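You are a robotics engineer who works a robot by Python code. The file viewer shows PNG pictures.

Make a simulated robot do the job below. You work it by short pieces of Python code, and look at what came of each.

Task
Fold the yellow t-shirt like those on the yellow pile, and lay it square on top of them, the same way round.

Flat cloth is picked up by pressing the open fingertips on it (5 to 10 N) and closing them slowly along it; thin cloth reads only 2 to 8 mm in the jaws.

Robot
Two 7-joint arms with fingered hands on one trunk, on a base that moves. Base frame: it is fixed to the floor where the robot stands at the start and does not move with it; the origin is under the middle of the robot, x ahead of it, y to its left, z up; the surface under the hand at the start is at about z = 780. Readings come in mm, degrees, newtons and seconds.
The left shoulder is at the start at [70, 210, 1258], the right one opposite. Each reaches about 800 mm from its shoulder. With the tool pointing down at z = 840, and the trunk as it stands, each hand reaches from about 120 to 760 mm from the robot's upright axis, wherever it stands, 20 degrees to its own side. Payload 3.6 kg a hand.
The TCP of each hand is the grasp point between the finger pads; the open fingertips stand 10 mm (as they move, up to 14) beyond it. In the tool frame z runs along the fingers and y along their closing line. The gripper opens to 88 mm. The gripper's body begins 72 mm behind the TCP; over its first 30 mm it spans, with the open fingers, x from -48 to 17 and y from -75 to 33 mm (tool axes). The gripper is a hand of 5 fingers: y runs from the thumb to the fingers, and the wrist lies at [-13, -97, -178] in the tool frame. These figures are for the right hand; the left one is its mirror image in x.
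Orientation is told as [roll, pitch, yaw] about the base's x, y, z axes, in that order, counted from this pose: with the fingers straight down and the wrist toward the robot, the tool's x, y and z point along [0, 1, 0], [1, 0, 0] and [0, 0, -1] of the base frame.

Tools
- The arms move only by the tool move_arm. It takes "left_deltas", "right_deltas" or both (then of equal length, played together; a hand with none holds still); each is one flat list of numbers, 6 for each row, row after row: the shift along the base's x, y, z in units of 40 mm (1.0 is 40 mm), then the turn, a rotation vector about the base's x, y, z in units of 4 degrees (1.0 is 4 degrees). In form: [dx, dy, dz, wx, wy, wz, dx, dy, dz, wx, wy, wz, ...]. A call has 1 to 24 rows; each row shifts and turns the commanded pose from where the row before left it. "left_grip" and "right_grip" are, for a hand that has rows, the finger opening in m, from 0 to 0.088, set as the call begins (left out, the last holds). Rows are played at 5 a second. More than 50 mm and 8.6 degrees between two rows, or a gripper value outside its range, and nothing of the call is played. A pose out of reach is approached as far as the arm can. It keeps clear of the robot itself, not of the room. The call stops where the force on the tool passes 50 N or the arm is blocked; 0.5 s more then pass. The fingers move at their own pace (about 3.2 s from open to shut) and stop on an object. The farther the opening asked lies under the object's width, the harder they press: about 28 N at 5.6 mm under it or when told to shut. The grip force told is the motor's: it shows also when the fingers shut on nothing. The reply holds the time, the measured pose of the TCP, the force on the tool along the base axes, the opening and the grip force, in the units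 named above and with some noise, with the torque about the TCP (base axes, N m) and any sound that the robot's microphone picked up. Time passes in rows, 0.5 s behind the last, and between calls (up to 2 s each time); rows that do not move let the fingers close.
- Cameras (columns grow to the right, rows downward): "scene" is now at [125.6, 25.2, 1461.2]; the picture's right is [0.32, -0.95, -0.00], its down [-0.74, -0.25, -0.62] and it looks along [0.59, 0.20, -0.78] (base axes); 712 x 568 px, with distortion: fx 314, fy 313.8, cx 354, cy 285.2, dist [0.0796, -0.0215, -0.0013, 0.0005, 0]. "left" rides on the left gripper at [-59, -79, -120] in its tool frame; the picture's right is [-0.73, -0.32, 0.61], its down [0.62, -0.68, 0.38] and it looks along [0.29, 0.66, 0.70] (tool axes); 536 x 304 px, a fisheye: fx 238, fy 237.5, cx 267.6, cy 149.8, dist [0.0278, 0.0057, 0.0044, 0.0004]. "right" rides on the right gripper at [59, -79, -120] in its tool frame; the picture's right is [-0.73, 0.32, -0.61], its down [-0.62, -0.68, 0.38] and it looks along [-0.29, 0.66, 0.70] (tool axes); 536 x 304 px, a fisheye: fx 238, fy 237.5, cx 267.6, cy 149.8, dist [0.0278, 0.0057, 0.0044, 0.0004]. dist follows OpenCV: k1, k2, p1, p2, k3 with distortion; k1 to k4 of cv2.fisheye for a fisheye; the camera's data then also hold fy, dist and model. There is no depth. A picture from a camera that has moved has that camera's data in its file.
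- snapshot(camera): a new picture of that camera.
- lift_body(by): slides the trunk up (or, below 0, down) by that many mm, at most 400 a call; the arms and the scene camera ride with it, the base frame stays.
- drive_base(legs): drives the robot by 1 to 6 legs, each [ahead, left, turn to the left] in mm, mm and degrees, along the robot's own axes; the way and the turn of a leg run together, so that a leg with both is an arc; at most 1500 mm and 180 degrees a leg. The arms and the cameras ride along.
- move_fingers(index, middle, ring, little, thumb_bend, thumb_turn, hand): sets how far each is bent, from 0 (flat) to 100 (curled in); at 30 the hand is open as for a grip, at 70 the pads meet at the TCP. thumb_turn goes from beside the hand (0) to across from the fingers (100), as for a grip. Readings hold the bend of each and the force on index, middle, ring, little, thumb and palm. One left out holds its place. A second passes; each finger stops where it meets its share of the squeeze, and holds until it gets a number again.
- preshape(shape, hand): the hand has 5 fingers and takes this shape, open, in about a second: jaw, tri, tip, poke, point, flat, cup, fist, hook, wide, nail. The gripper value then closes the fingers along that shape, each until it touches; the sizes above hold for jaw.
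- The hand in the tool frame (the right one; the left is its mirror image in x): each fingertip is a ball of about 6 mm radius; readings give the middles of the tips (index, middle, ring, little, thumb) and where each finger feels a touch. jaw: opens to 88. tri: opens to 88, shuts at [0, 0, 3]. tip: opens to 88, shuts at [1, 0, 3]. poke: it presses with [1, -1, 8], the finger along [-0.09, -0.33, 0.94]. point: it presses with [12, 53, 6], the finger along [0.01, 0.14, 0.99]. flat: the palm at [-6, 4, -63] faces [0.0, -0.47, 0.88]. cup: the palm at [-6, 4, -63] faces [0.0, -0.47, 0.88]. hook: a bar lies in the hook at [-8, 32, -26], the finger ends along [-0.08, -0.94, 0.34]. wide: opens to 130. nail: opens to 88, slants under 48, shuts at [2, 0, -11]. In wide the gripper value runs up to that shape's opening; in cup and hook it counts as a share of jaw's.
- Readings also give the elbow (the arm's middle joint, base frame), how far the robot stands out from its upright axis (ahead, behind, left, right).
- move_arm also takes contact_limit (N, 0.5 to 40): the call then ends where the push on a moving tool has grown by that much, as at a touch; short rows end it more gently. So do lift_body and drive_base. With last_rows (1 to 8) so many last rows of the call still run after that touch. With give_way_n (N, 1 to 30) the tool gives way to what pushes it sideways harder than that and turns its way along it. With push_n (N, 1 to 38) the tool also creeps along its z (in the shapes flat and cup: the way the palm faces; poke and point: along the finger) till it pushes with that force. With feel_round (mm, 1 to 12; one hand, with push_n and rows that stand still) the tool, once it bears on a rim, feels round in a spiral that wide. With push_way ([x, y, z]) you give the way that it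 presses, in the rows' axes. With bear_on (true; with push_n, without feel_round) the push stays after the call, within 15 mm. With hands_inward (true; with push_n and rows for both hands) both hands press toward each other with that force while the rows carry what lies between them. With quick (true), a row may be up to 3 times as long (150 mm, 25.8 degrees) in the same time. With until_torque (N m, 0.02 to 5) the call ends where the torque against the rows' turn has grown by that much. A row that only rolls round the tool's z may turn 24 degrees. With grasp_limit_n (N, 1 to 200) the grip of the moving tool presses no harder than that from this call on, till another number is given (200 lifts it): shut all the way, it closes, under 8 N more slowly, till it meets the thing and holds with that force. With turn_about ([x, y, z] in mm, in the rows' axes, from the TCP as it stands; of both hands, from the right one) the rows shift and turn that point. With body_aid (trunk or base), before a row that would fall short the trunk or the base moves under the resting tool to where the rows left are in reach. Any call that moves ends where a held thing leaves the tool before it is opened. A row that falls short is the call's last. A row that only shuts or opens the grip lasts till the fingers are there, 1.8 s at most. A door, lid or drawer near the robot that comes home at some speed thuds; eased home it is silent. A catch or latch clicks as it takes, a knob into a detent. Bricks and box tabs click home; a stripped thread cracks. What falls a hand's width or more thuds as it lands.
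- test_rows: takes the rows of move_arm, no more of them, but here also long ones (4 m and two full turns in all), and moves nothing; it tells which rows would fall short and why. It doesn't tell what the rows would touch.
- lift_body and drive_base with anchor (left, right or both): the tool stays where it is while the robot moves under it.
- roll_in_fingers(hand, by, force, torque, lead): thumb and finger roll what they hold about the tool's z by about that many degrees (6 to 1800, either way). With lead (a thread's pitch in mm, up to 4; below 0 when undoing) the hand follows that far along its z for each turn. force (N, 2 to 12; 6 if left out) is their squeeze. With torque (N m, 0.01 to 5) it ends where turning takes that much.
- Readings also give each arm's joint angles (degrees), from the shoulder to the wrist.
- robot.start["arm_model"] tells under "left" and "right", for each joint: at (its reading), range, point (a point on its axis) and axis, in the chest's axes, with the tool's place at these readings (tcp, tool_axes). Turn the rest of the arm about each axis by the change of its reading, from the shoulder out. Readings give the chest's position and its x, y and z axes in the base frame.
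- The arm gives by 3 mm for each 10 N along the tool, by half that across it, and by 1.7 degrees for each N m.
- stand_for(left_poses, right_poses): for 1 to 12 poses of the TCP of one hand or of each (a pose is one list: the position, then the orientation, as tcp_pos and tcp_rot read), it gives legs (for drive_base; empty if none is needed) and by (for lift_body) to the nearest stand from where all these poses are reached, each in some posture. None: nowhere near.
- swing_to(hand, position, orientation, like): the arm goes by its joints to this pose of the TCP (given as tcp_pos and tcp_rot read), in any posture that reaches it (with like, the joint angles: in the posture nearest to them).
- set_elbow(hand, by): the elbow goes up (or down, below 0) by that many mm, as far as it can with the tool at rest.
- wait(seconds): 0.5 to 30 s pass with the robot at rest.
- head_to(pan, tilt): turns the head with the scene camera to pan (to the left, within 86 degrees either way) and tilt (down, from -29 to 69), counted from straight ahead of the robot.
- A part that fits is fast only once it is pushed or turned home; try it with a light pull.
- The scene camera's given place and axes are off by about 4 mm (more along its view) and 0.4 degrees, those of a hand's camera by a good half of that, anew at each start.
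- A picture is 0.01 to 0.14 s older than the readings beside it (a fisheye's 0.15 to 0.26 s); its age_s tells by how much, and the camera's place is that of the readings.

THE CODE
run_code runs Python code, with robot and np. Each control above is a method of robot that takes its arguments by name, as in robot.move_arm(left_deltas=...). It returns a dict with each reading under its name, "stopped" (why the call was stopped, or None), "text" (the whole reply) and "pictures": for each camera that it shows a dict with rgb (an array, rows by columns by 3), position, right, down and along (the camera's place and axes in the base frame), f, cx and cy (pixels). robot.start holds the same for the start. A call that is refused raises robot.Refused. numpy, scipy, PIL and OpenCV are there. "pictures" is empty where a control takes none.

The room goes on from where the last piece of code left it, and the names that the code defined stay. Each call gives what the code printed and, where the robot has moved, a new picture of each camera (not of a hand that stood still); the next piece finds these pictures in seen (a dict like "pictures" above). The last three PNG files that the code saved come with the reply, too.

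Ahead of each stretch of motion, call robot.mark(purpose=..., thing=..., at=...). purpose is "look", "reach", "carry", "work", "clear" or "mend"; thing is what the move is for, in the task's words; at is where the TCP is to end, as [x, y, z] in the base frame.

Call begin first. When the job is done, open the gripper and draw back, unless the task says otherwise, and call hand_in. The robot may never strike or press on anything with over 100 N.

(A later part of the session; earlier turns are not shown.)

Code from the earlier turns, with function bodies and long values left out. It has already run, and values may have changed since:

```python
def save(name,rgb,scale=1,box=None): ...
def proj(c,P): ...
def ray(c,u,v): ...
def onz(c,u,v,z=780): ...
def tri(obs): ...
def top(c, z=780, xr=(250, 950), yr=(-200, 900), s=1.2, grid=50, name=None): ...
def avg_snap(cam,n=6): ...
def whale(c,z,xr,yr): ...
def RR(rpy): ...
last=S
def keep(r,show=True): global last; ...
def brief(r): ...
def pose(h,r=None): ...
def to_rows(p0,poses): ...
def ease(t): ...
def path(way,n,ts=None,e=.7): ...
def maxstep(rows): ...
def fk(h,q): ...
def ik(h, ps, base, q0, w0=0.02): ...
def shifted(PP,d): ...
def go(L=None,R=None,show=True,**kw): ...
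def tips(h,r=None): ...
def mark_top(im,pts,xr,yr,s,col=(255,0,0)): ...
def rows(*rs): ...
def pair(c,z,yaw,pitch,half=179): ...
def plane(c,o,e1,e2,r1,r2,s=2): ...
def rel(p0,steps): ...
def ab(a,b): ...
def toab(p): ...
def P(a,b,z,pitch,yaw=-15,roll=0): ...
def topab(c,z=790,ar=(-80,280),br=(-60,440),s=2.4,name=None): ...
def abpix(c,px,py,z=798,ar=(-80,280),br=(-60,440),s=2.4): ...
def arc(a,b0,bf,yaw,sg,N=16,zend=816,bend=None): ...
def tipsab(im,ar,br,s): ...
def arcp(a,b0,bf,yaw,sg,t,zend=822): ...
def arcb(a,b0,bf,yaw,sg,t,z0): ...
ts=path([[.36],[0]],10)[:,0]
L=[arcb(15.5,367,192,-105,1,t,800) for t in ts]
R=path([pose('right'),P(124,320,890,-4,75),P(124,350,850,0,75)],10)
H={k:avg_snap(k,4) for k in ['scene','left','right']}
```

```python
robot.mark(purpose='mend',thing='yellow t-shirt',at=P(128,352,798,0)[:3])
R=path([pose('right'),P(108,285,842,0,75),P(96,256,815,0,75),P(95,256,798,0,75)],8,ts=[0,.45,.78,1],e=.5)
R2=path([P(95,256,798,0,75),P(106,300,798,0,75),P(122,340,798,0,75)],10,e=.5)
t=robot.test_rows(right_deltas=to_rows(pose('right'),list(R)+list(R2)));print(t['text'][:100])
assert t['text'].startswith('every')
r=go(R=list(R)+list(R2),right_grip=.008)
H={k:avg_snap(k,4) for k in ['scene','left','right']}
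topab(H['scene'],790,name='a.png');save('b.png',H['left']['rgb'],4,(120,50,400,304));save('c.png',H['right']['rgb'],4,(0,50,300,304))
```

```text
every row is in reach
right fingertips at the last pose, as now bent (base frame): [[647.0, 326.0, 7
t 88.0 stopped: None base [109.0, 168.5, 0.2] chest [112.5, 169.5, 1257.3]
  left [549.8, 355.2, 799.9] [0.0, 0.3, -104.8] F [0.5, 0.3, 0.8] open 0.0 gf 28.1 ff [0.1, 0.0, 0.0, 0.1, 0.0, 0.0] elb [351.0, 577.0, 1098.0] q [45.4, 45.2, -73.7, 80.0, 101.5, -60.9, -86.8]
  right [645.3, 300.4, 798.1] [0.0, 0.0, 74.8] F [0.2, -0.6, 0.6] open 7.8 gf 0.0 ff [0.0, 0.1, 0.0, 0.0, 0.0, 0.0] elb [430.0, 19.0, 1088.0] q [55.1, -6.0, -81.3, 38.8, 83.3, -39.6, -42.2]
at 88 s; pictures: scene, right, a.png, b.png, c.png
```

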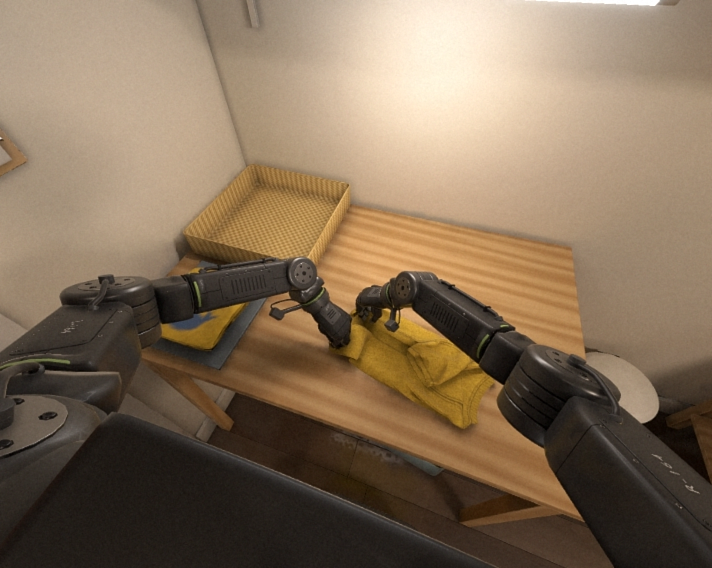

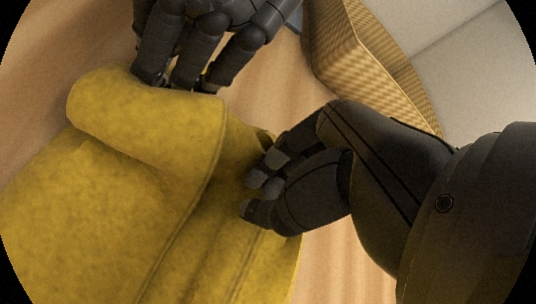

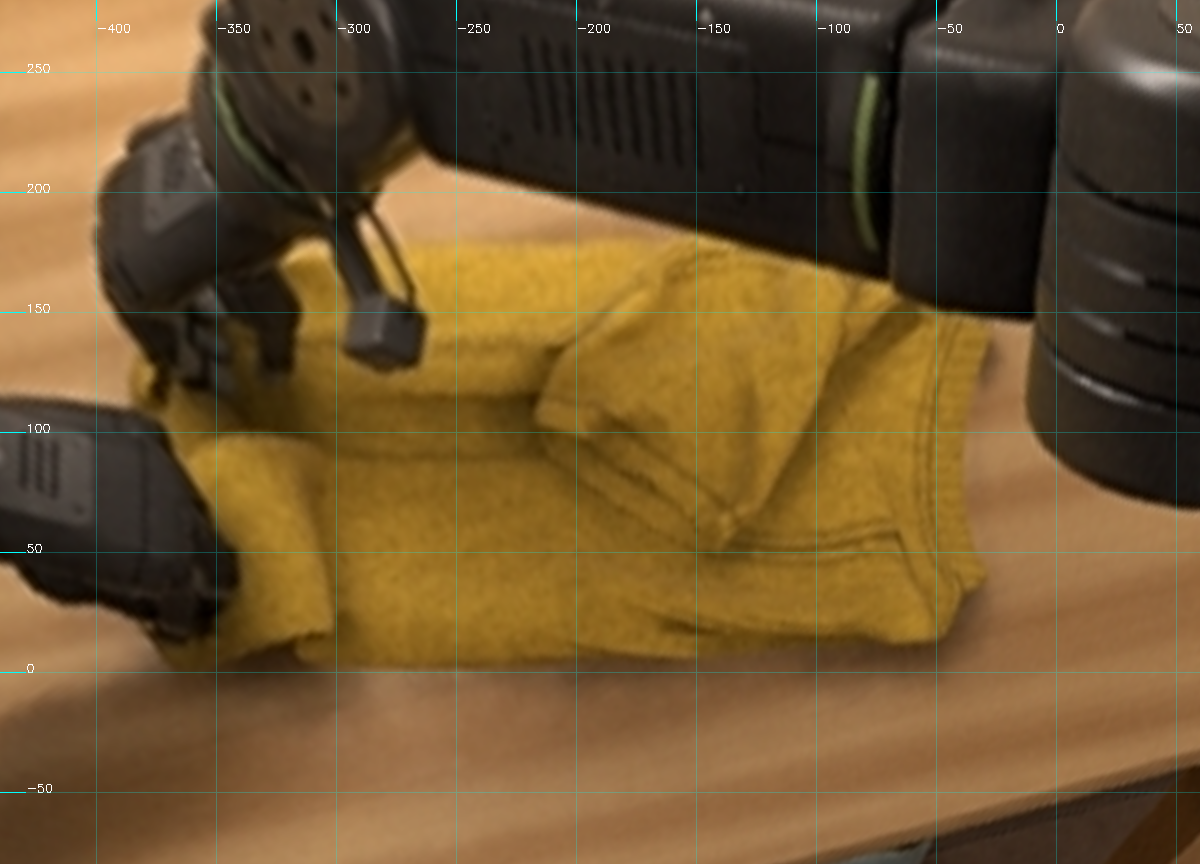

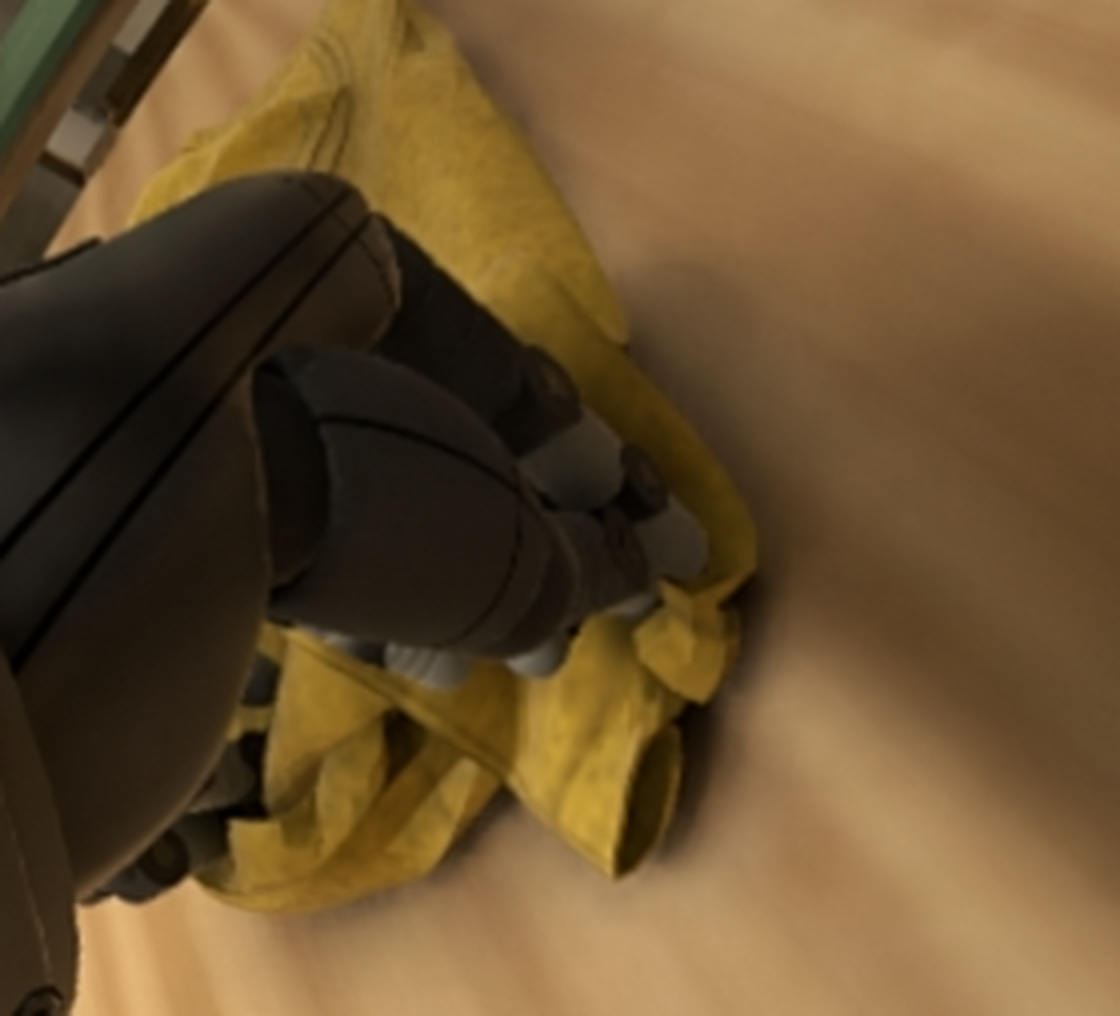

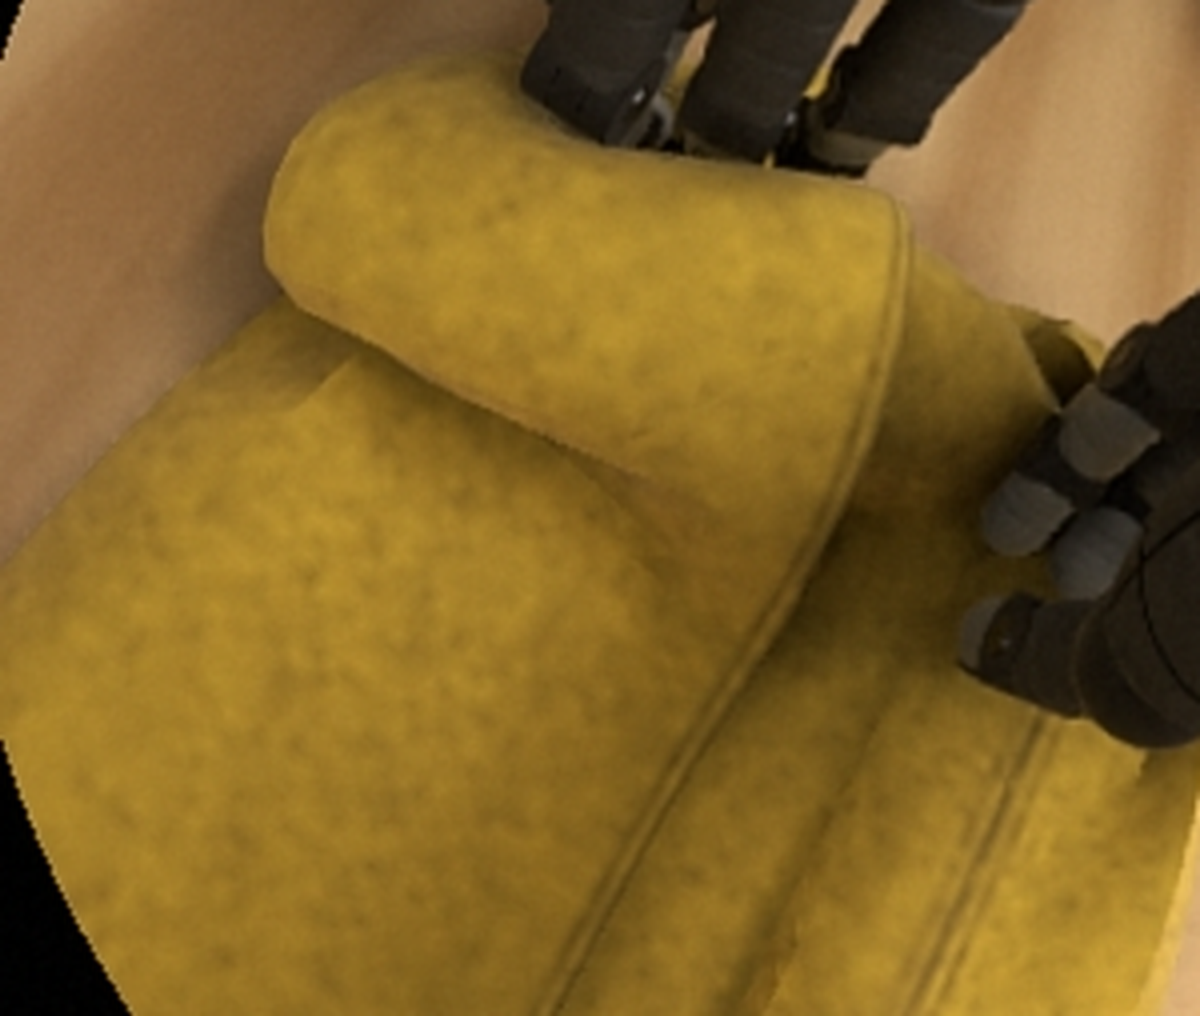

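```python
robot.mark(purpose='mend',thing='yellow t-shirt',at=P(41,429,803,0)[:3])
L=path([pose('left'),P(28,398,808,0,-105),P(41,429,803,0,-105)],7)
r=go(L=L)
H={k:avg_snap(k,4) for k in ['scene','left','right']}
topab(H['scene'],790,br=(0,500),name='a.png');save('b.png',H['left']['rgb'],4,(120,50,400,304));save('c.png',H['right']['rgb'],4,(0,50,300,304))
```

```text
t 90.0 stopped: None base [109.0, 168.5, 0.2] chest [112.7, 169.7, 1257.3]
  left [590.5, 406.8, 803.1] [0.1, -0.2, -105.4] F [-0.1, -0.2, 0.0] open 0.0 gf 27.8 ff [0.0, 0.1, 0.0, 0.1, 0.0, 0.0] elb [367.0, 566.0, 1101.0] q [48.0, 42.3, -70.1, 64.1, 106.3, -69.6, -99.6]
  right [645.4, 300.5, 798.0] [-0.1, 0.0, 74.8] F [0.4, -0.2, 0.3] open 6.7 gf 0.1 ff [0.1, 0.0, 0.0, 0.0, 0.0, 0.1] elb [430.0, 19.0, 1088.0] q [55.0, -5.9, -81.3, 38.9, 83.2, -39.6, -42.1]
at 90 s; pictures: scene, left, a.png, b.png, c.png
```

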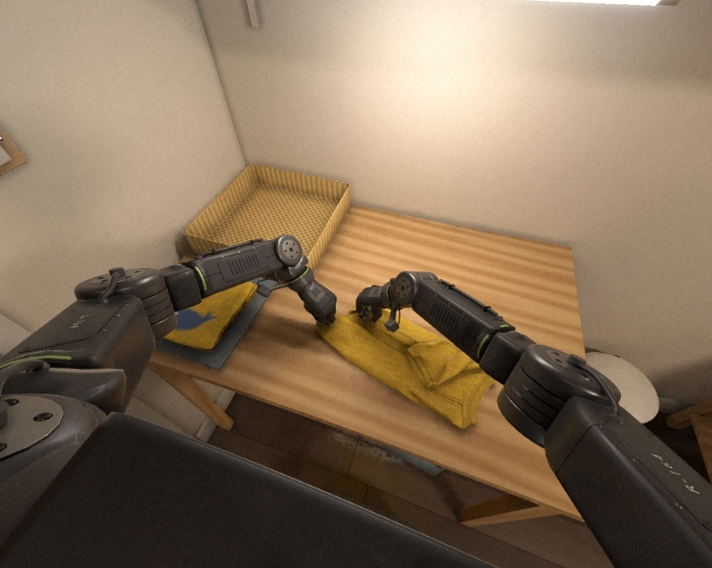

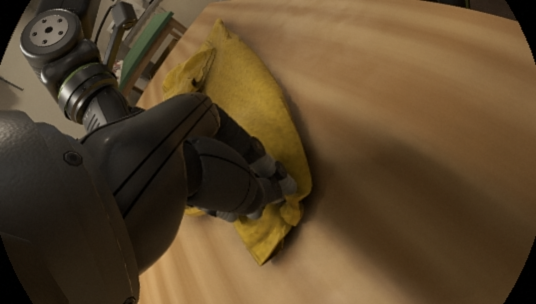

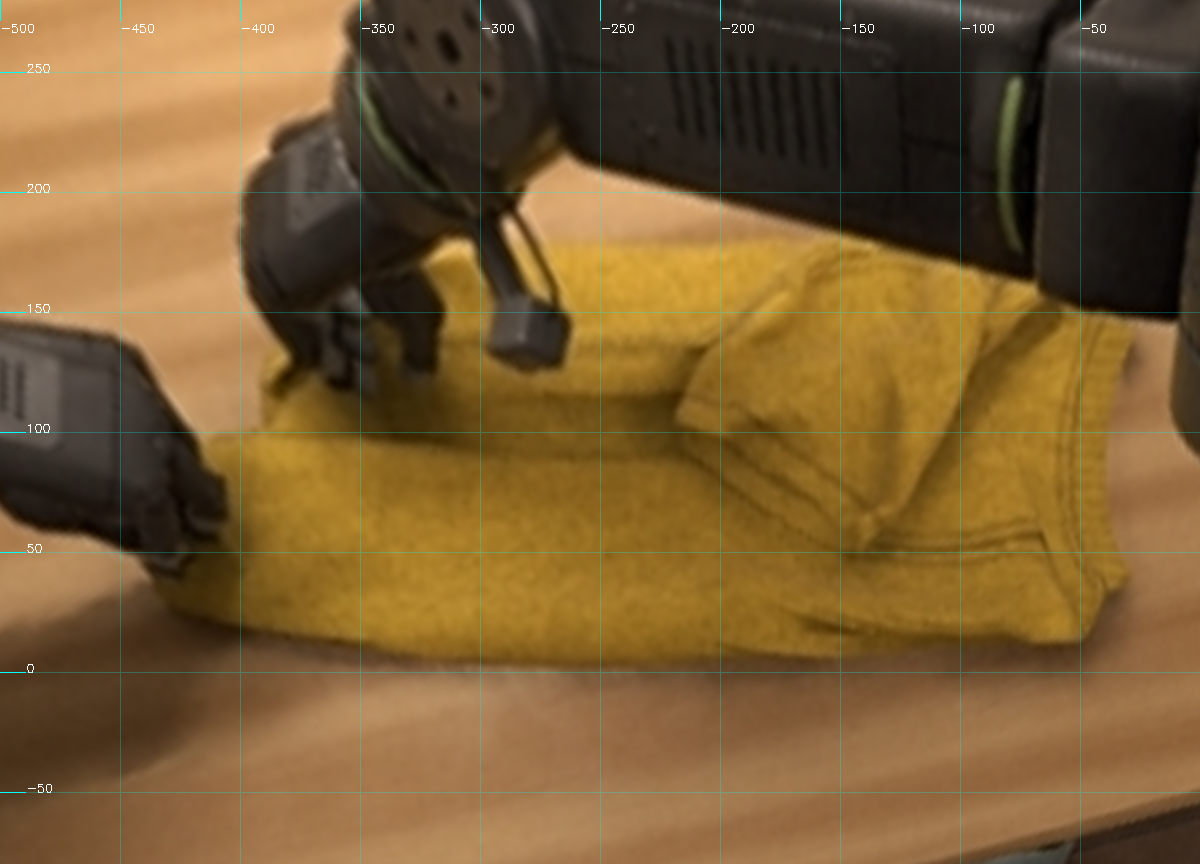

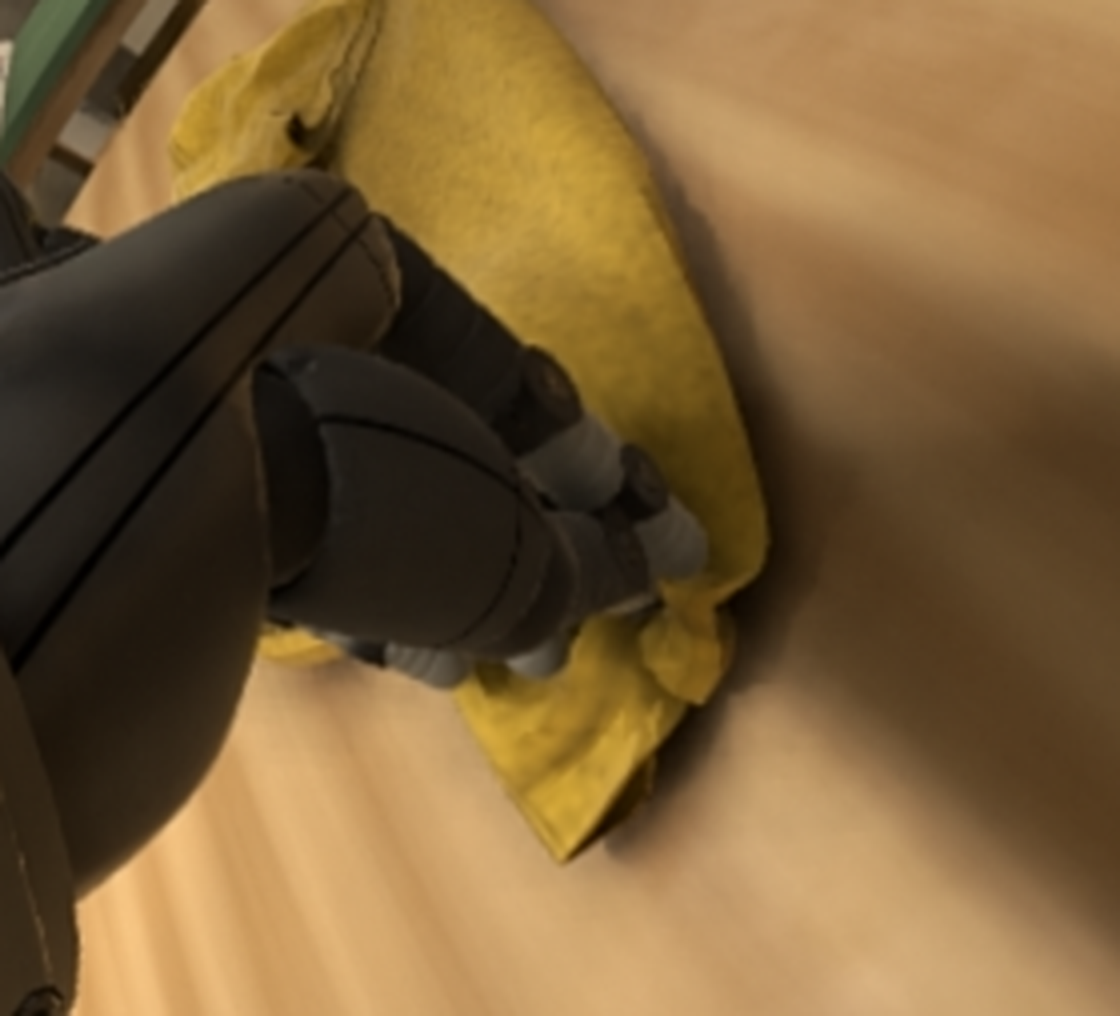

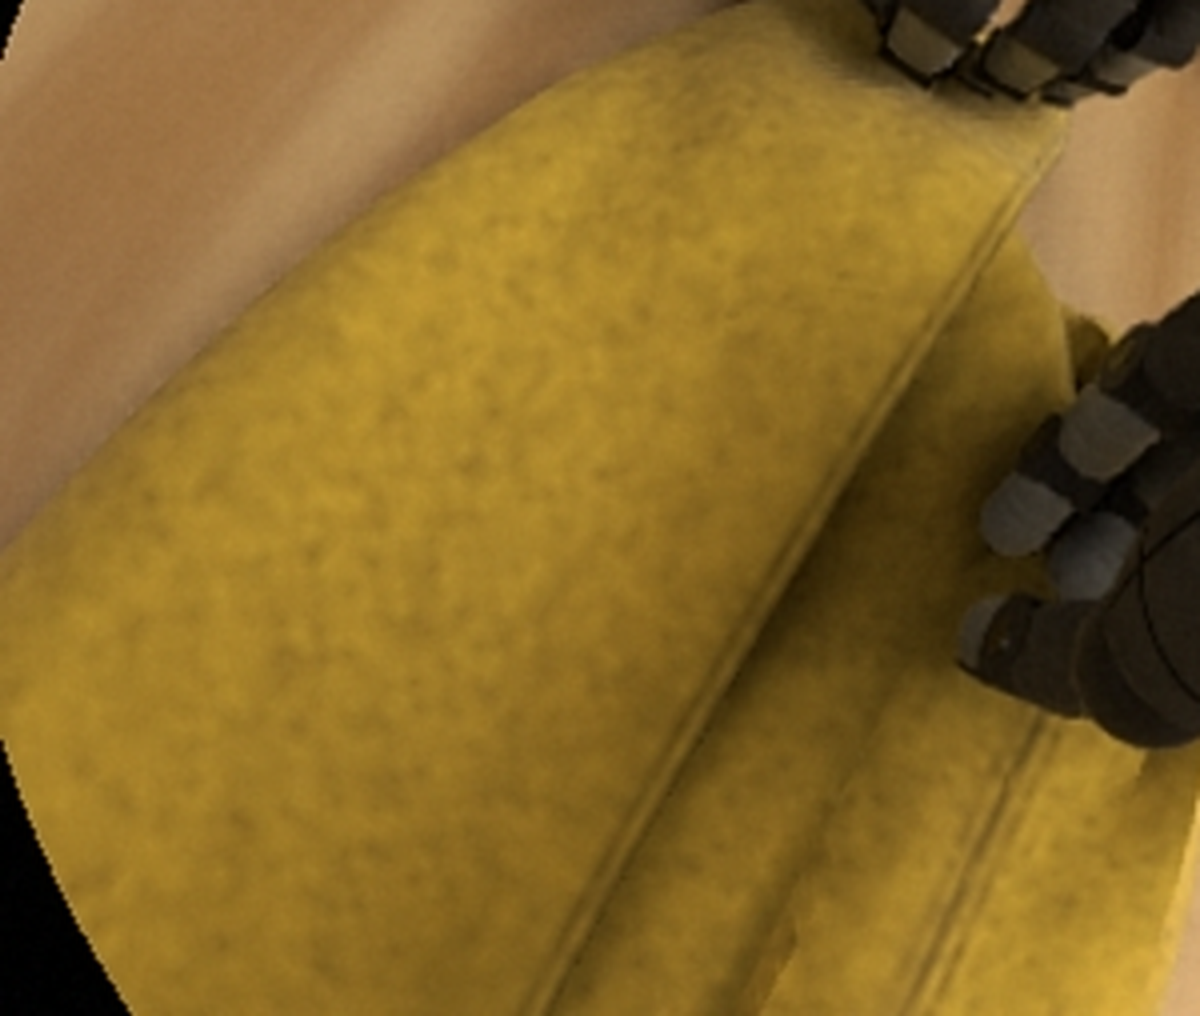

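```python
def spread(b_t,a0,a1,s0,N,yaw=75,dz=5,z=795.5,smax=98):
    out=[]
    for i in range(1,N+1):
        sp=min(s0+27*.2*i,smax);pt=-np.degrees(np.arcsin(dz/max(sp,28)))
        out.append(P(a0+(a1-a0)*i/N,b_t+sp/2,z,pt,yaw))
    return out
Rs=spread(330,122,124,19,15)
print(robot.test_rows(right_deltas=to_rows(pose('right'),Rs))['text'][:300])
print(robot.test_rows(right_deltas=to_rows(pose('right'),[P(148,410,830,0,75),P(148,410,791,0,75)]))['text'][:400])
def chain(h,PP,base,q=None,show=True):
    q=np.array(last[h+'_joint angles']) if q is None else q
    for p in PP:
        q,e,ea,pts=ik(h,p,base,q)
        if show: print(h,np.round(p),q.round(),round(e,1),round(ea,1),'elb',pts[3].round(),'wr',pts[5].round())
    return q
for base in [(109,168.5,0,1178),(109,240,0,1258)]:
    print(base)
    chain('right',[P(148,410,791,0,75),P(148,250,960,-15,75),P(148,90,820,-30,75),P(155,235,795,0,85)],base)
    chain('left',[P(41,429,803,0,-105),P(41,250,960,15,-105),P(41,75,820,30,-105),P(30,150,880,0,-20),P(25,235,795,0,30),P(25,235,795,0,65),P(25,235,795,15,65)],base)
```

```text
right hand would fall short: row 12, 13, 14, 15 (row 12: the arm is stretched; short by 4.0 mm and 0.0 degrees; the last pose is in reach with the trunk moved by -150.0 mm; with body_aid the robot looks for a place from which the rows are in reach)
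right fingertips at the last pose, as now bent (bas
right hand would fall short: row 1, 2 (row 1: the arm is stretched; short by 53.0 mm and 0.0 degrees; the last pose is in reach with the trunk moved by -150.0 mm; with body_aid the robot looks for a place from which the rows are in reach)
right fingertips at the last pose, as now bent (base frame): [[687.0, 371.0, 788.0], [701.0, 368.0, 789.0], [714.0, 364.0, 792.0], [727.0, 363.0, 802.0], [686.0,
(109, 168.5, 0, 1178)
right [689. 361. 791.   0.   0.  75.] [ 66. -22. -89.  15. 103. -41. -51.] 10.9 3.3 elb [ 430.  100. 1069.] wr [657. 255. 969.]
right [648. 207. 960.   0. -15.  75.] [ 76.  29. -83.  90.  96. -40. -23.] 0.0 0.0 elb [ 455. -170. 1114.] wr [ 624.   69. 1107.]
right [606.  52. 820.   0. -30.  75.] [ 33.  46. -53.  87. 122. -43. -80.] 0.0 0.0 elb [ 321. -249.  995.] wr [ 574. -118.  925.]
right [651. 191. 795.   0.   0.  85.] [ 60.  16. -77.  65.  89. -53. -48.] 0.0 0.0 elb [ 445. -103. 1031.] wr [655.  93. 973.]
left [ 591.  407.  803.    0.    0. -105.] [ 58.  51. -77.  77. 112. -70. -91.] 0.0 0.0 elb [ 367.  596. 1070.] wr [628. 498. 981.]
left [ 544.  235.  960.    0.   15. -105.] [ 88.  38. -91. 107. 101. -70. -38.] 0.0 0.0 elb [ 441.  541. 1168.] wr [ 569.  277. 1157.]
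left [ 499.   66.  820.    0.   30. -105.] [  80.   -3. -108.   84.   84.  -65.  -16.] 0.0 0.0 elb [ 480.  333. 1117.] wr [ 510.   58. 1022.]
left [508. 141. 880.   0.   0. -20.] [  78.   23. -104.  125.   33.  -80.   91.] 0.0 0.0 elb [ 466.  470. 1110.] wr [ 421.  186. 1058.]
left [525. 224. 795.   0.   0.  30.] [  92.    8. -134.  113.   49.  -80.  152.] 0.0 0.0 elb [ 488.  396. 1170.] wr [435. 187. 973.]
left [525. 224. 795.   0.   0.  65.] [  96.   -3. -137.  101.   80.  -79.  171.] 0.0 0.0 elb [ 486.  338. 1190.] wr [473. 142. 973.]
left [525. 224. 795.   0.  15.  65.] [  96.    9. -133.  105.   77.  -69.  165.] 0.0 0.0 elb [ 488.  402. 1190.] wr [493. 186. 992.]
(109, 240, 0, 1258)
right [689. 361. 791.   0.   0.  75.] [ 57. -17. -72.  11.  94. -39. -67.] 11.6 3.3 elb [ 424.  146. 1112.] wr [656. 259. 972.]
right [648. 207. 960.   0. -15.  75.] [ 56.  35. -67.  88.  93. -46. -40.] 0.0 0.0 elb [ 407. -128. 1118.] wr [ 624.   69. 1107.]
right [606.  52. 820.   0. -30.  75.] [ 24.  38. -39.  65. 122. -59. -99.] 0.0 0.0 elb [ 306. -149. 1038.] wr [ 574. -118.  925.]
right [651. 191. 795.   0.   0.  85.] [ 47.  18. -64.  55.  86. -56. -67.] 0.0 0.0 elb [ 411.  -40. 1064.] wr [655.  93. 973.]
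left [ 591.  407.  803.    0.    0. -105.] [ 50.  38. -76.  68. 105. -63. -91.] 0.0 0.0 elb [ 386.  613. 1098.] wr [628. 498. 981.]
left [ 544.  235.  960.    0.   15. -105.] [ 75.  25. -90.  98.  88. -67. -34.] 0.0 0.0 elb [ 463.  549. 1185.] wr [ 569.  277. 1157.]
left [ 499.   66.  820.    0.   30. -105.] [  62.  -19. -104.   52.   74.  -66.  -28.] 0.0 0.0 elb [ 426.  319. 1123.] wr [ 510.   58. 1022.]
left [508. 141. 880.   0.   0. -20.] [ 57.  11. -96. 106.  18. -80.  81.] 0.0 0.0 elb [ 435.  477. 1087.] wr [ 421.  186. 1058.]
left [525. 224. 795.   0.   0.  30.] [  75.   -4. -132.   90.   46.  -80.  147.] 0.0 0.0 elb [ 471.  405. 1164.] wr [435. 187. 973.]
left [525. 224. 795.   0.   0.  65.] [  78.  -15. -137.   75.   77.  -80.  166.] 0.0 0.0 elb [ 462.  349. 1179.] wr [473. 142. 973.]
left [525. 224. 795.   0.  15.  65.] [  79.   -3. -130.   83.   73.  -71.  162.] 0.0 0.0 elb [ 477.  408. 1183.] wr [493. 186. 992.]
at 90 s; pictures: scene
```

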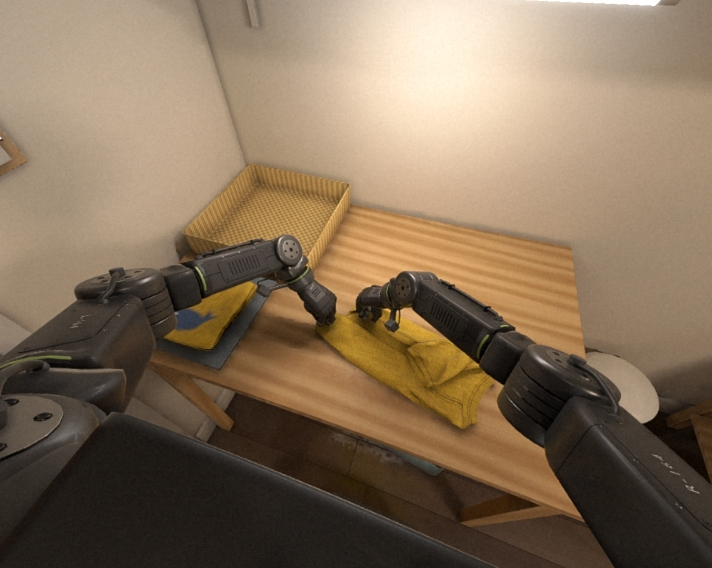

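```python
RP=[P(122,340,798,0,75),P(148,415,791,0,75),P(148,250,960,-15,75),P(148,90,820,-30,75),P(155,235,795,0,85),P(155,160,1040,-10,85)]
LP=[P(41,429,803,0,-105),P(41,250,960,15,-105),P(41,75,820,30,-105),P(30,150,880,0,-20),P(25,235,795,0,30),P(25,235,795,0,65),P(25,160,1040,-10,65)]
for base in [(170,170,15,1258),(170,150,25,1258),(190,200,0,1258)]:
    print(base);chain('right',RP,base);chain('left',LP,base)
print('final')
FL=[[660,750,1060,0,-20,-10],[550,750,950,0,-25,-10],[445,750,850,0,-30,-10]]
FR=[[660,625,1060,0,-20,10],[550,625,950,0,-25,10],[445,625,850,0,-30,10]]
for base in [(130,400,20,1258),(100,450,15,1258),(100,350,30,1258),(60,480,10,1258)]:
    print(base);chain('left',FL,base,np.array([25,15,-25,95,0,-60,30.]));chain('right',FR,base,np.array([30,10,-40,90,10,-60,30.]))
```

```text
9. 969.]
right [648. 207. 960.   0. -15.  75.] [ 42.  52. -60. 115.  67. -40.  -8.] 0.0 0.0 elb [ 499. -196. 1112.] wr [ 624.   69. 1107.]
right [606.  52. 820.   0. -30.  75.] [-15.  40.  -6.  95. 109. -49. -89.] 0.0 0.0 elb [ 313. -212. 1020.] wr [ 574. -118.  925.]
right [651. 191. 795.   0.   0.  85.] [ 19.  25. -34.  87.  57. -63. -47.] 0.0 0.0 elb [434. -98. 996.] wr [655.  93. 973.]
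right [ 631.  118. 1040.    0.  -10.   85.] [ 27.  56. -25. 121.  88. -68. -28.] 0.0 0.0 elb [ 462. -229. 1109.] wr [ 633.   -9. 1198.]
left [ 591.  407.  803.    0.    0. -105.] [ 54.  31. -82.  66. 106. -68. -98.] 0.0 0.0 elb [ 372.  576. 1099.] wr [628. 498. 981.]
left [ 544.  235.  960.    0.   15. -105.] [ 77.  20. -94. 105.  90. -67. -38.] 0.0 0.0 elb [ 445.  541. 1190.] wr [ 569.  277. 1157.]
left [ 499.   66.  820.    0.   30. -105.] [  61.  -19. -109.   71.   69.  -67.  -23.] 0.0 0.0 elb [ 452.  329. 1115.] wr [ 510.   58. 1022.]
left [508. 141. 880.   0.   0. -20.] [  54.   10. -101.  115.   15.  -80.   76.] 0.0 0.0 elb [ 415.  478. 1073.] wr [ 421.  186. 1058.]
left [525. 224. 795.   0.   0.  30.] [  77.   -9. -137.  100.   40.  -80.  149.] 0.0 0.0 elb [ 481.  398. 1170.] wr [435. 187. 973.]
left [525. 224. 795.   0.   0.  65.] [  79.  -20. -139.   87.   70.  -80.  170.] 0.0 0.0 elb [ 481.  343. 1185.] wr [473. 142. 973.]
left [ 506.  152. 1040.    0.  -10.   65.] [ 127.  -22. -115.  108.  105.  -80.  166.] 16.3 10.5 elb [ 439.  310. 1415.] wr [ 445.   90. 1222.]
(170, 150, 25, 1258)
right [646. 301. 798.   0.   0.  75.] [ 36.  32. -66.  88.  46. -44.   0.] 0.0 0.0 elb [ 540.  -65. 1043.] wr [633. 204. 976.]
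right [690. 366. 791.   0.   0.  75.] [ 44.  17. -66.  65.  55. -41. -11.] 0.0 0.0 elb [ 550.   19. 1050.] wr [678. 269. 969.]
right [648. 207. 960.   0. -15.  75.] [ 34.  63. -55. 121.  60. -35.   2.] 0.0 0.0 elb [ 530. -207. 1134.] wr [ 624.   69. 1107.]
right [606.  52. 820.   0. -30.  75.] [ 17.  76. -77. 100.  34.  29.  13.] 0.0 0.0 elb [ 481. -261. 1163.] wr [ 574. -118.  925.]
right [651. 191. 795.   0.   0.  85.] [ 47.  51. -85.  95.  73. -28. -21.] 0.0 0.0 elb [ 562. -146. 1113.] wr [655.  93. 973.]
right [ 631.  118. 1040.    0.  -10.   85.] [ 59.  85. -71. 128. 101. -39. -27.] 0.0 0.0 elb [ 499. -266. 1239.] wr [ 633.   -9. 1198.]
left [ 591.  407.  803.    0.    0. -105.] [  59.   15.  -86.   48.  108.  -74. -107.] 0.0 0.0 elb [ 363.  524. 1103.] wr [628. 498. 981.]
left [ 544.  235.  960.    0.   15. -105.] [ 80.  10. -98.  96.  96. -66. -47.] 0.0 0.0 elb [ 410.  519. 1203.] wr [ 569.  277. 1157.]
left [ 499.   66.  820.    0.   30. -105.] [ 44. -22. -95.  67.  50. -80. -38.] 0.5 0.2 elb [ 379.  318. 1062.] wr [ 509.   59. 1023.]
left [508. 141. 880.   0.   0. -20.] [ 31.   6. -82. 111.   7. -80.  45.] 0.0 0.0 elb [292. 441. 996.] wr [ 421.  186. 1058.]
left [525. 224. 795.   0.   0.  30.] [  0.  -4. -56.  96. -34. -80.  60.] 0.0 0.0 elb [183. 335. 954.] wr [435. 187. 973.]
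left [525. 224. 795.   0.   0.  65.] [-11. -22. -41.  86. -60. -80.  80.] 5.6 4.5 elb [175. 233. 983.] wr [456. 151. 967.]
left [ 506.  152. 1040.    0.  -10.   65.] [-29. -22. -69. 118. -88. -80.  66.] 41.3 24.3 elb [  95.  187. 1015.] wr [ 341.   90. 1139.]
(190, 200, 0, 1258)
right [646. 301. 798.   0.   0.  75.] [ 48.  11. -83.  73.  60. -41. -15.] 0.0 0.0 elb [ 493.  -40. 1056.] wr [633. 204. 976.]
right [690. 366. 791.   0.   0.  75.] [ 51.  -9. -78.  41.  71. -39. -34.] 0.0 0.0 elb [ 496.   65. 1074.] wr [677. 269. 969.]
right [648. 207. 960.   0. -15.  75.] [ 49.  37. -67. 107.  73. -45. -18.] 0.0 0.0 elb [ 466. -177. 1096.] wr [ 624.   69. 1107.]
right [606.  52. 820.   0. -30.  75.] [  5.  41. -29.  89. 111. -51. -90.] 0.0 0.0 elb [ 310. -203. 1020.] wr [ 574. -118.  925.]
right [651. 191. 795.   0.   0.  85.] [ 32.  19. -53.  79.  64. -60. -50.] 0.0 0.0 elb [ 432.  -93. 1014.] wr [655.  93. 973.]
right [ 631.  118. 1040.    0.  -10.   85.] [ 48.  46. -48. 114.  91. -68. -33.] 0.0 0.0 elb [ 444. -218. 1118.] wr [ 633.   -9. 1198.]
left [ 591.  407.  803.    0.    0. -105.] [ 42.  53. -74.  89. 103. -58. -87.] 0.0 0.0 elb [ 405.  637. 1111.] wr [628. 498. 981.]
left [ 544.  235.  960.    0.   15. -105.] [ 69.  36. -87. 120.  79. -70. -23.] 0.0 0.0 elb [ 511.  564. 1166.] wr [ 569.  277. 1157.]
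left [ 499.   66.  820.    0.   30. -105.] [  62.   -8. -107.   82.   64.  -68.   -8.] 0.0 0.0 elb [ 522.  337. 1109.] wr [ 510.   58. 1022.]
left [508. 141. 880.   0.   0. -20.] [  81.    3. -127.  123.   25.  -80.  120.] 0.0 0.0 elb [ 563.  401. 1196.] wr [ 421.  186. 1058.]
left [525. 224. 795.   0.   0.  30.] [  82.  -10. -145.  108.   49.  -80.  170.] 0.0 0.0 elb [ 555.  339. 1192.] wr [435. 187. 973.]
left [525. 224. 795.   0.   0.  65.] [  80.  -11. -138.   91.   78.  -80.  171.] 9.9 7.6 elb [ 552.  333. 1185.] wr [501. 137. 974.]
left [ 506.  152. 1040.    0.  -10.   65.] [ 131.  -22. -120.  109.  118.  -80.  171.] 9.5 6.3 elb [ 478.  267. 1427.] wr [ 452.   67. 1215.]
final
(130, 400, 20, 1258)
left [ 660  750 1060    0  -20  -10] [ 38.  31. -26. 101.  45. -63.   2.] 0.0 0.0 elb [ 253.  823. 1064.] wr [ 513.  789. 1194.]
left [550 750 950   0 -25 -10] [  4.  41. -16. 116.  43. -41.  -1.] 0.0 0.0 elb [ 104.  818. 1024.] wr [ 392.  791. 1070.]
left [445 750 850   0 -30 -10] [-21.  50. -17. 113.  42.  -7.  -5.] 0.0 0.0 elb [   4.  820. 1058.] wr [277. 792. 956.]
right [ 660  625 1060    0  -20   10] [ 25. -22. -28.  98. -41. -80.  29.] 2.7 2.0 elb [ 360.  396. 1018.] wr [ 511.  581. 1187.]
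right [550 625 950   0 -25  10] [  3. -16. -45. 101. -57. -73.  48.] 0.0 0.0 elb [269. 338. 972.] wr [ 392.  584. 1070.]
right [445 625 850   0 -30  10] [ -9. -12. -57.  89. -78. -69.  76.] 0.0 0.0 elb [211. 298. 965.] wr [277. 583. 956.]
(100, 450, 15, 1258)
left [ 660  750 1060    0  -20  -10] [ 38.  30. -27. 103.  38. -64.   9.] 0.0 0.0 elb [ 261.  857. 1062.] wr [ 513.  789. 1194.]
left [550 750 950   0 -25 -10] [  4.  38. -18. 119.  30. -44.  10.] 0.0 0.0 elb [ 112.  858. 1015.] wr [ 392.  791. 1070.]
left [445 750 850   0 -30 -10] [-24.  39. -13. 116.  24. -14.   5.] 0.0 0.0 elb [  -4.  834. 1027.] wr [277. 792. 956.]
right [ 660  625 1060    0  -20   10] [ 28. -21. -26.  98. -34. -80.  24.] 0.0 0.0 elb [ 341.  422. 1022.] wr [ 513.  586. 1194.]
right [550 625 950   0 -25  10] [  4. -13. -43. 106. -50. -70.  43.] 0.0 0.0 elb [241. 357. 965.] wr [ 392.  584. 1070.]
right [445 625 850   0 -30  10] [-10.  -6. -55.  96. -72. -64.  71.] 0.0 0.0 elb [177. 308. 957.] wr [277. 583. 956.]
(100, 350, 30, 1258)
left [ 660  750 1060    0  -20  -10] [ 50.  13. -26.  75.  48. -62. -17.] 0.0 0.0 elb [ 245.  741. 1086.] wr [ 513.  789. 1194.]
left [550 750 950   0 -25 -10] [ 22.  25. -21.  96.  53. -48. -23.] 0.0 0.0 elb [ 111.  737. 1008.] wr [ 392.  791. 1070.]
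left [445 750 850   0 -30 -10] [ -2.  30. -12.  98.  75. -33. -52.] 0.0 0.0 elb [  1. 702. 988.] wr [277. 792. 956.]
right [ 660  625 1060    0  -20   10] [ 32. -22. -17.  91. -43. -80.  31.] 0.0 0.0 elb [ 359.  394. 1035.] wr [ 513.  586. 1194.]
right [550 625 950   0 -25  10] [ 10. -17. -36.  96. -57. -74.  51.] 0.0 0.0 elb [278. 331. 979.] wr [ 392.  584. 1070.]
right [445 625 850   0 -30  10] [ -2. -15. -48.  83. -76. -72.  78.] 0.0 0.0 elb [224. 295. 968.] wr [277. 583. 956.]
(60, 480, 10, 1258)
left [ 660  750 1060    0  -20  -10] [ 39.  29. -26.  99.  35. -65.  11.] 0.0 0.0 elb [ 262.  866. 1063.] wr [ 513.  789. 1194.]
left [550 750 950   0 -25 -10] [  6.  35. -18. 117.  24. -46.  14.] 0.0 0.0 elb [ 118.  874. 1007.] wr [ 392.  791. 1070.]
left [445 750 850   0 -30 -10] [-23.  33. -11. 116.  16. -18.  10.] 0.0 0.0 elb [  -6.  845. 1008.] wr [277. 792. 956.]
right [ 660  625 1060    0  -20   10] [ 38. -12. -33.  90. -20. -80.  33.] 0.0 0.0 elb [ 354.  394. 1040.] wr [ 513.  586. 1194.]
right [550 625 950   0 -25  10] [ 12.  -7. -45. 102. -39. -71.  44.] 0.0 0.0 elb [242. 355. 968.] wr [ 392.  584. 1070.]
right [445 625 850   0 -30  10] [ -3.  -1. -57.  97. -63. -62.  69.] 0.0 0.0 elb [160. 314. 952.] wr [277. 583. 956.]
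at 90 s; pictures: none, as the robot has not moved
```

```python
robot.mark(purpose='mend',thing='yellow t-shirt',at=list(pose('right')[:3]))
r=keep(robot.drive_base(legs=[[72,16,8]],anchor='both'))
print(r['text'][:300] if r['stopped'] else '')
print(toab(pose('left')),toab(pose('right')))
Rs=spread(330,122,124,19,15)
print(robot.test_rows(right_deltas=to_rows(pose('right'),Rs+[P(148,415,830,0,75),P(148,415,791,0,75)]))['text'][:300])
H={k:avg_snap(k,3) for k in ['scene','left','right']}
topab(H['scene'],790,br=(0,500),name='a.png');
```

```text
t 92.3 stopped: None base [178.9, 189.6, 8.1] chest [183.4, 190.9, 1257.8]
  left [591.2, 407.0, 803.2] [0.2, 0.0, -105.2] F [-0.2, -0.3, 0.9] open 0.0 gf 28.7 ff [0.0, 0.0, 0.0, 0.1, 0.0, 0.0] elb [381.0, 612.0, 1093.0] q [47.0, 41.0, -74.8, 79.1, 100.4, -65.0, -90.1]
  right [646.3, 299.8, 798.3] [-0.3, -0.1, 74.9] F [-0.2, -0.1, -0.2] open 6.7 gf 0.0 ff [0.0, 0.0, 0.0, 0.1, 0.1, 0.1] elb [520.0, -53.0, 1071.0] q [50.9, 20.0, -86.3, 79.8, 57.6, -37.4, -5.1]

[ 41.7 428.7] [122.6 339.4]
every row is in reach
right fingertips at the last pose, as now bent (base frame): [[688.0, 376.0, 787.0], [702.0, 373.0, 788.0], [715.0, 370.0, 791.0], [728.0, 369.0, 801.0], [688.0, 356.0, 788.0]]
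at 92 s; pictures: scene, a.png
```

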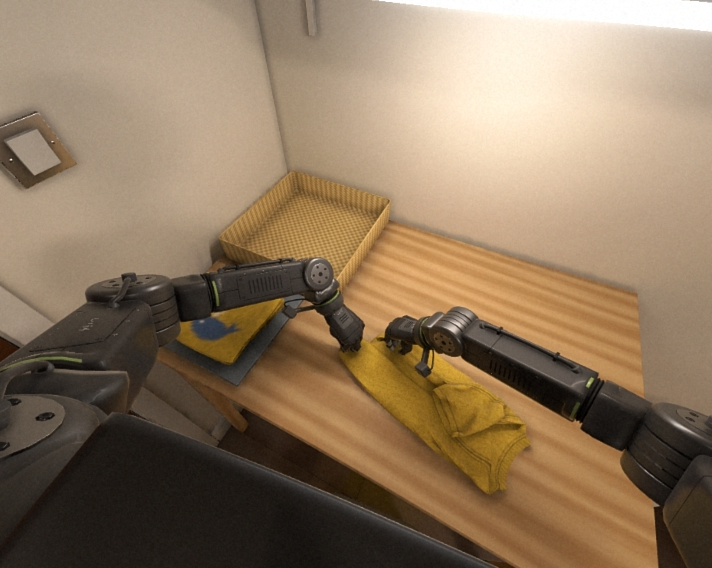

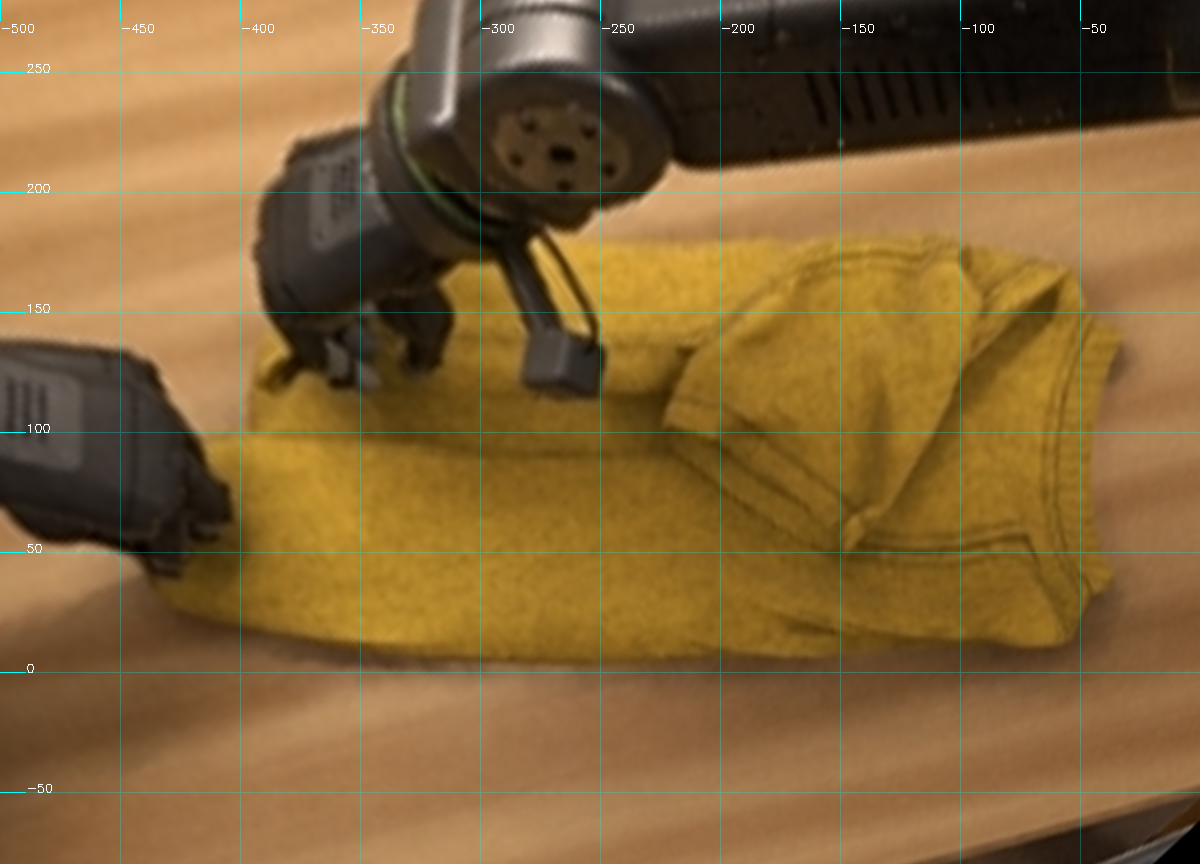

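```python
robot.mark(purpose='mend',thing='yellow t-shirt',at=P(124,379,795,-3)[:3])
r=go(R=[P(122.6,339.4,797,-5,75),P(122.6,339.6,796,-10,75)]+[P(122.6,339.6,796,-10,75)]*3,push_n=3.5)
z=pose('right')[2]
Rs=spread(330,122.6,124,19,15,z=z)
r=go(R=Rs,right_grip=.086,push_n=3.5)
H={k:avg_snap(k,3) for k in ['scene','left','right']}
topab(H['scene'],790,br=(0,500),name='a.png');save('b.png',H['left']['rgb'],4,(120,50,400,304));save('c.png',H['right']['rgb'],4,(0,50,300,304))
```

```text
t 93.5 stopped: None base [178.8, 189.5, 8.1] chest [183.1, 190.6, 1257.9]
  left [591.5, 406.9, 803.0] [0.1, 0.0, -105.2] F [-0.1, -0.4, 1.1] open 0.0 gf 27.9 ff [0.1, 0.0, 0.0, 0.0, 0.0, 0.0] elb [381.0, 612.0, 1093.0] q [47.0, 40.9, -74.8, 78.8, 100.5, -65.1, -90.2]
  right [646.9, 299.6, 794.8] [0.0, -10.0, 75.0] F [-0.9, -0.8, 4.6] open 6.7 gf 0.0 ff [0.0, 0.0, 0.1, 0.0, 0.0, 0.1] elb [507.0, -73.0, 1060.0] q [47.1, 23.4, -85.0, 80.3, 61.8, -25.5, -12.4]
t 97.0 stopped: None base [178.8, 189.5, 8.1] chest [183.8, 191.1, 1257.8]
  left [591.7, 407.3, 803.0] [0.1, 0.0, -105.2] F [-0.2, -0.7, 0.7] open 0.0 gf 27.8 ff [0.0, 0.0, 0.1, 0.0, 0.1, 0.0] elb [381.0, 612.0, 1093.0] q [47.0, 41.0, -74.8, 79.0, 100.4, -65.1, -90.1]
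  right [657.9, 338.3, 794.0] [0.0, -3.0, 75.1] F [-0.1, 0.2, 1.4] open 85.5 gf 0.0 ff [0.0, 0.1, 0.1, 0.1, 0.1, 0.1] elb [521.0, -17.0, 1067.0] q [50.8, 13.2, -85.6, 70.6, 61.4, -33.8, -10.1]
at 97 s; pictures: scene, right, a.png, b.png, c.png
```

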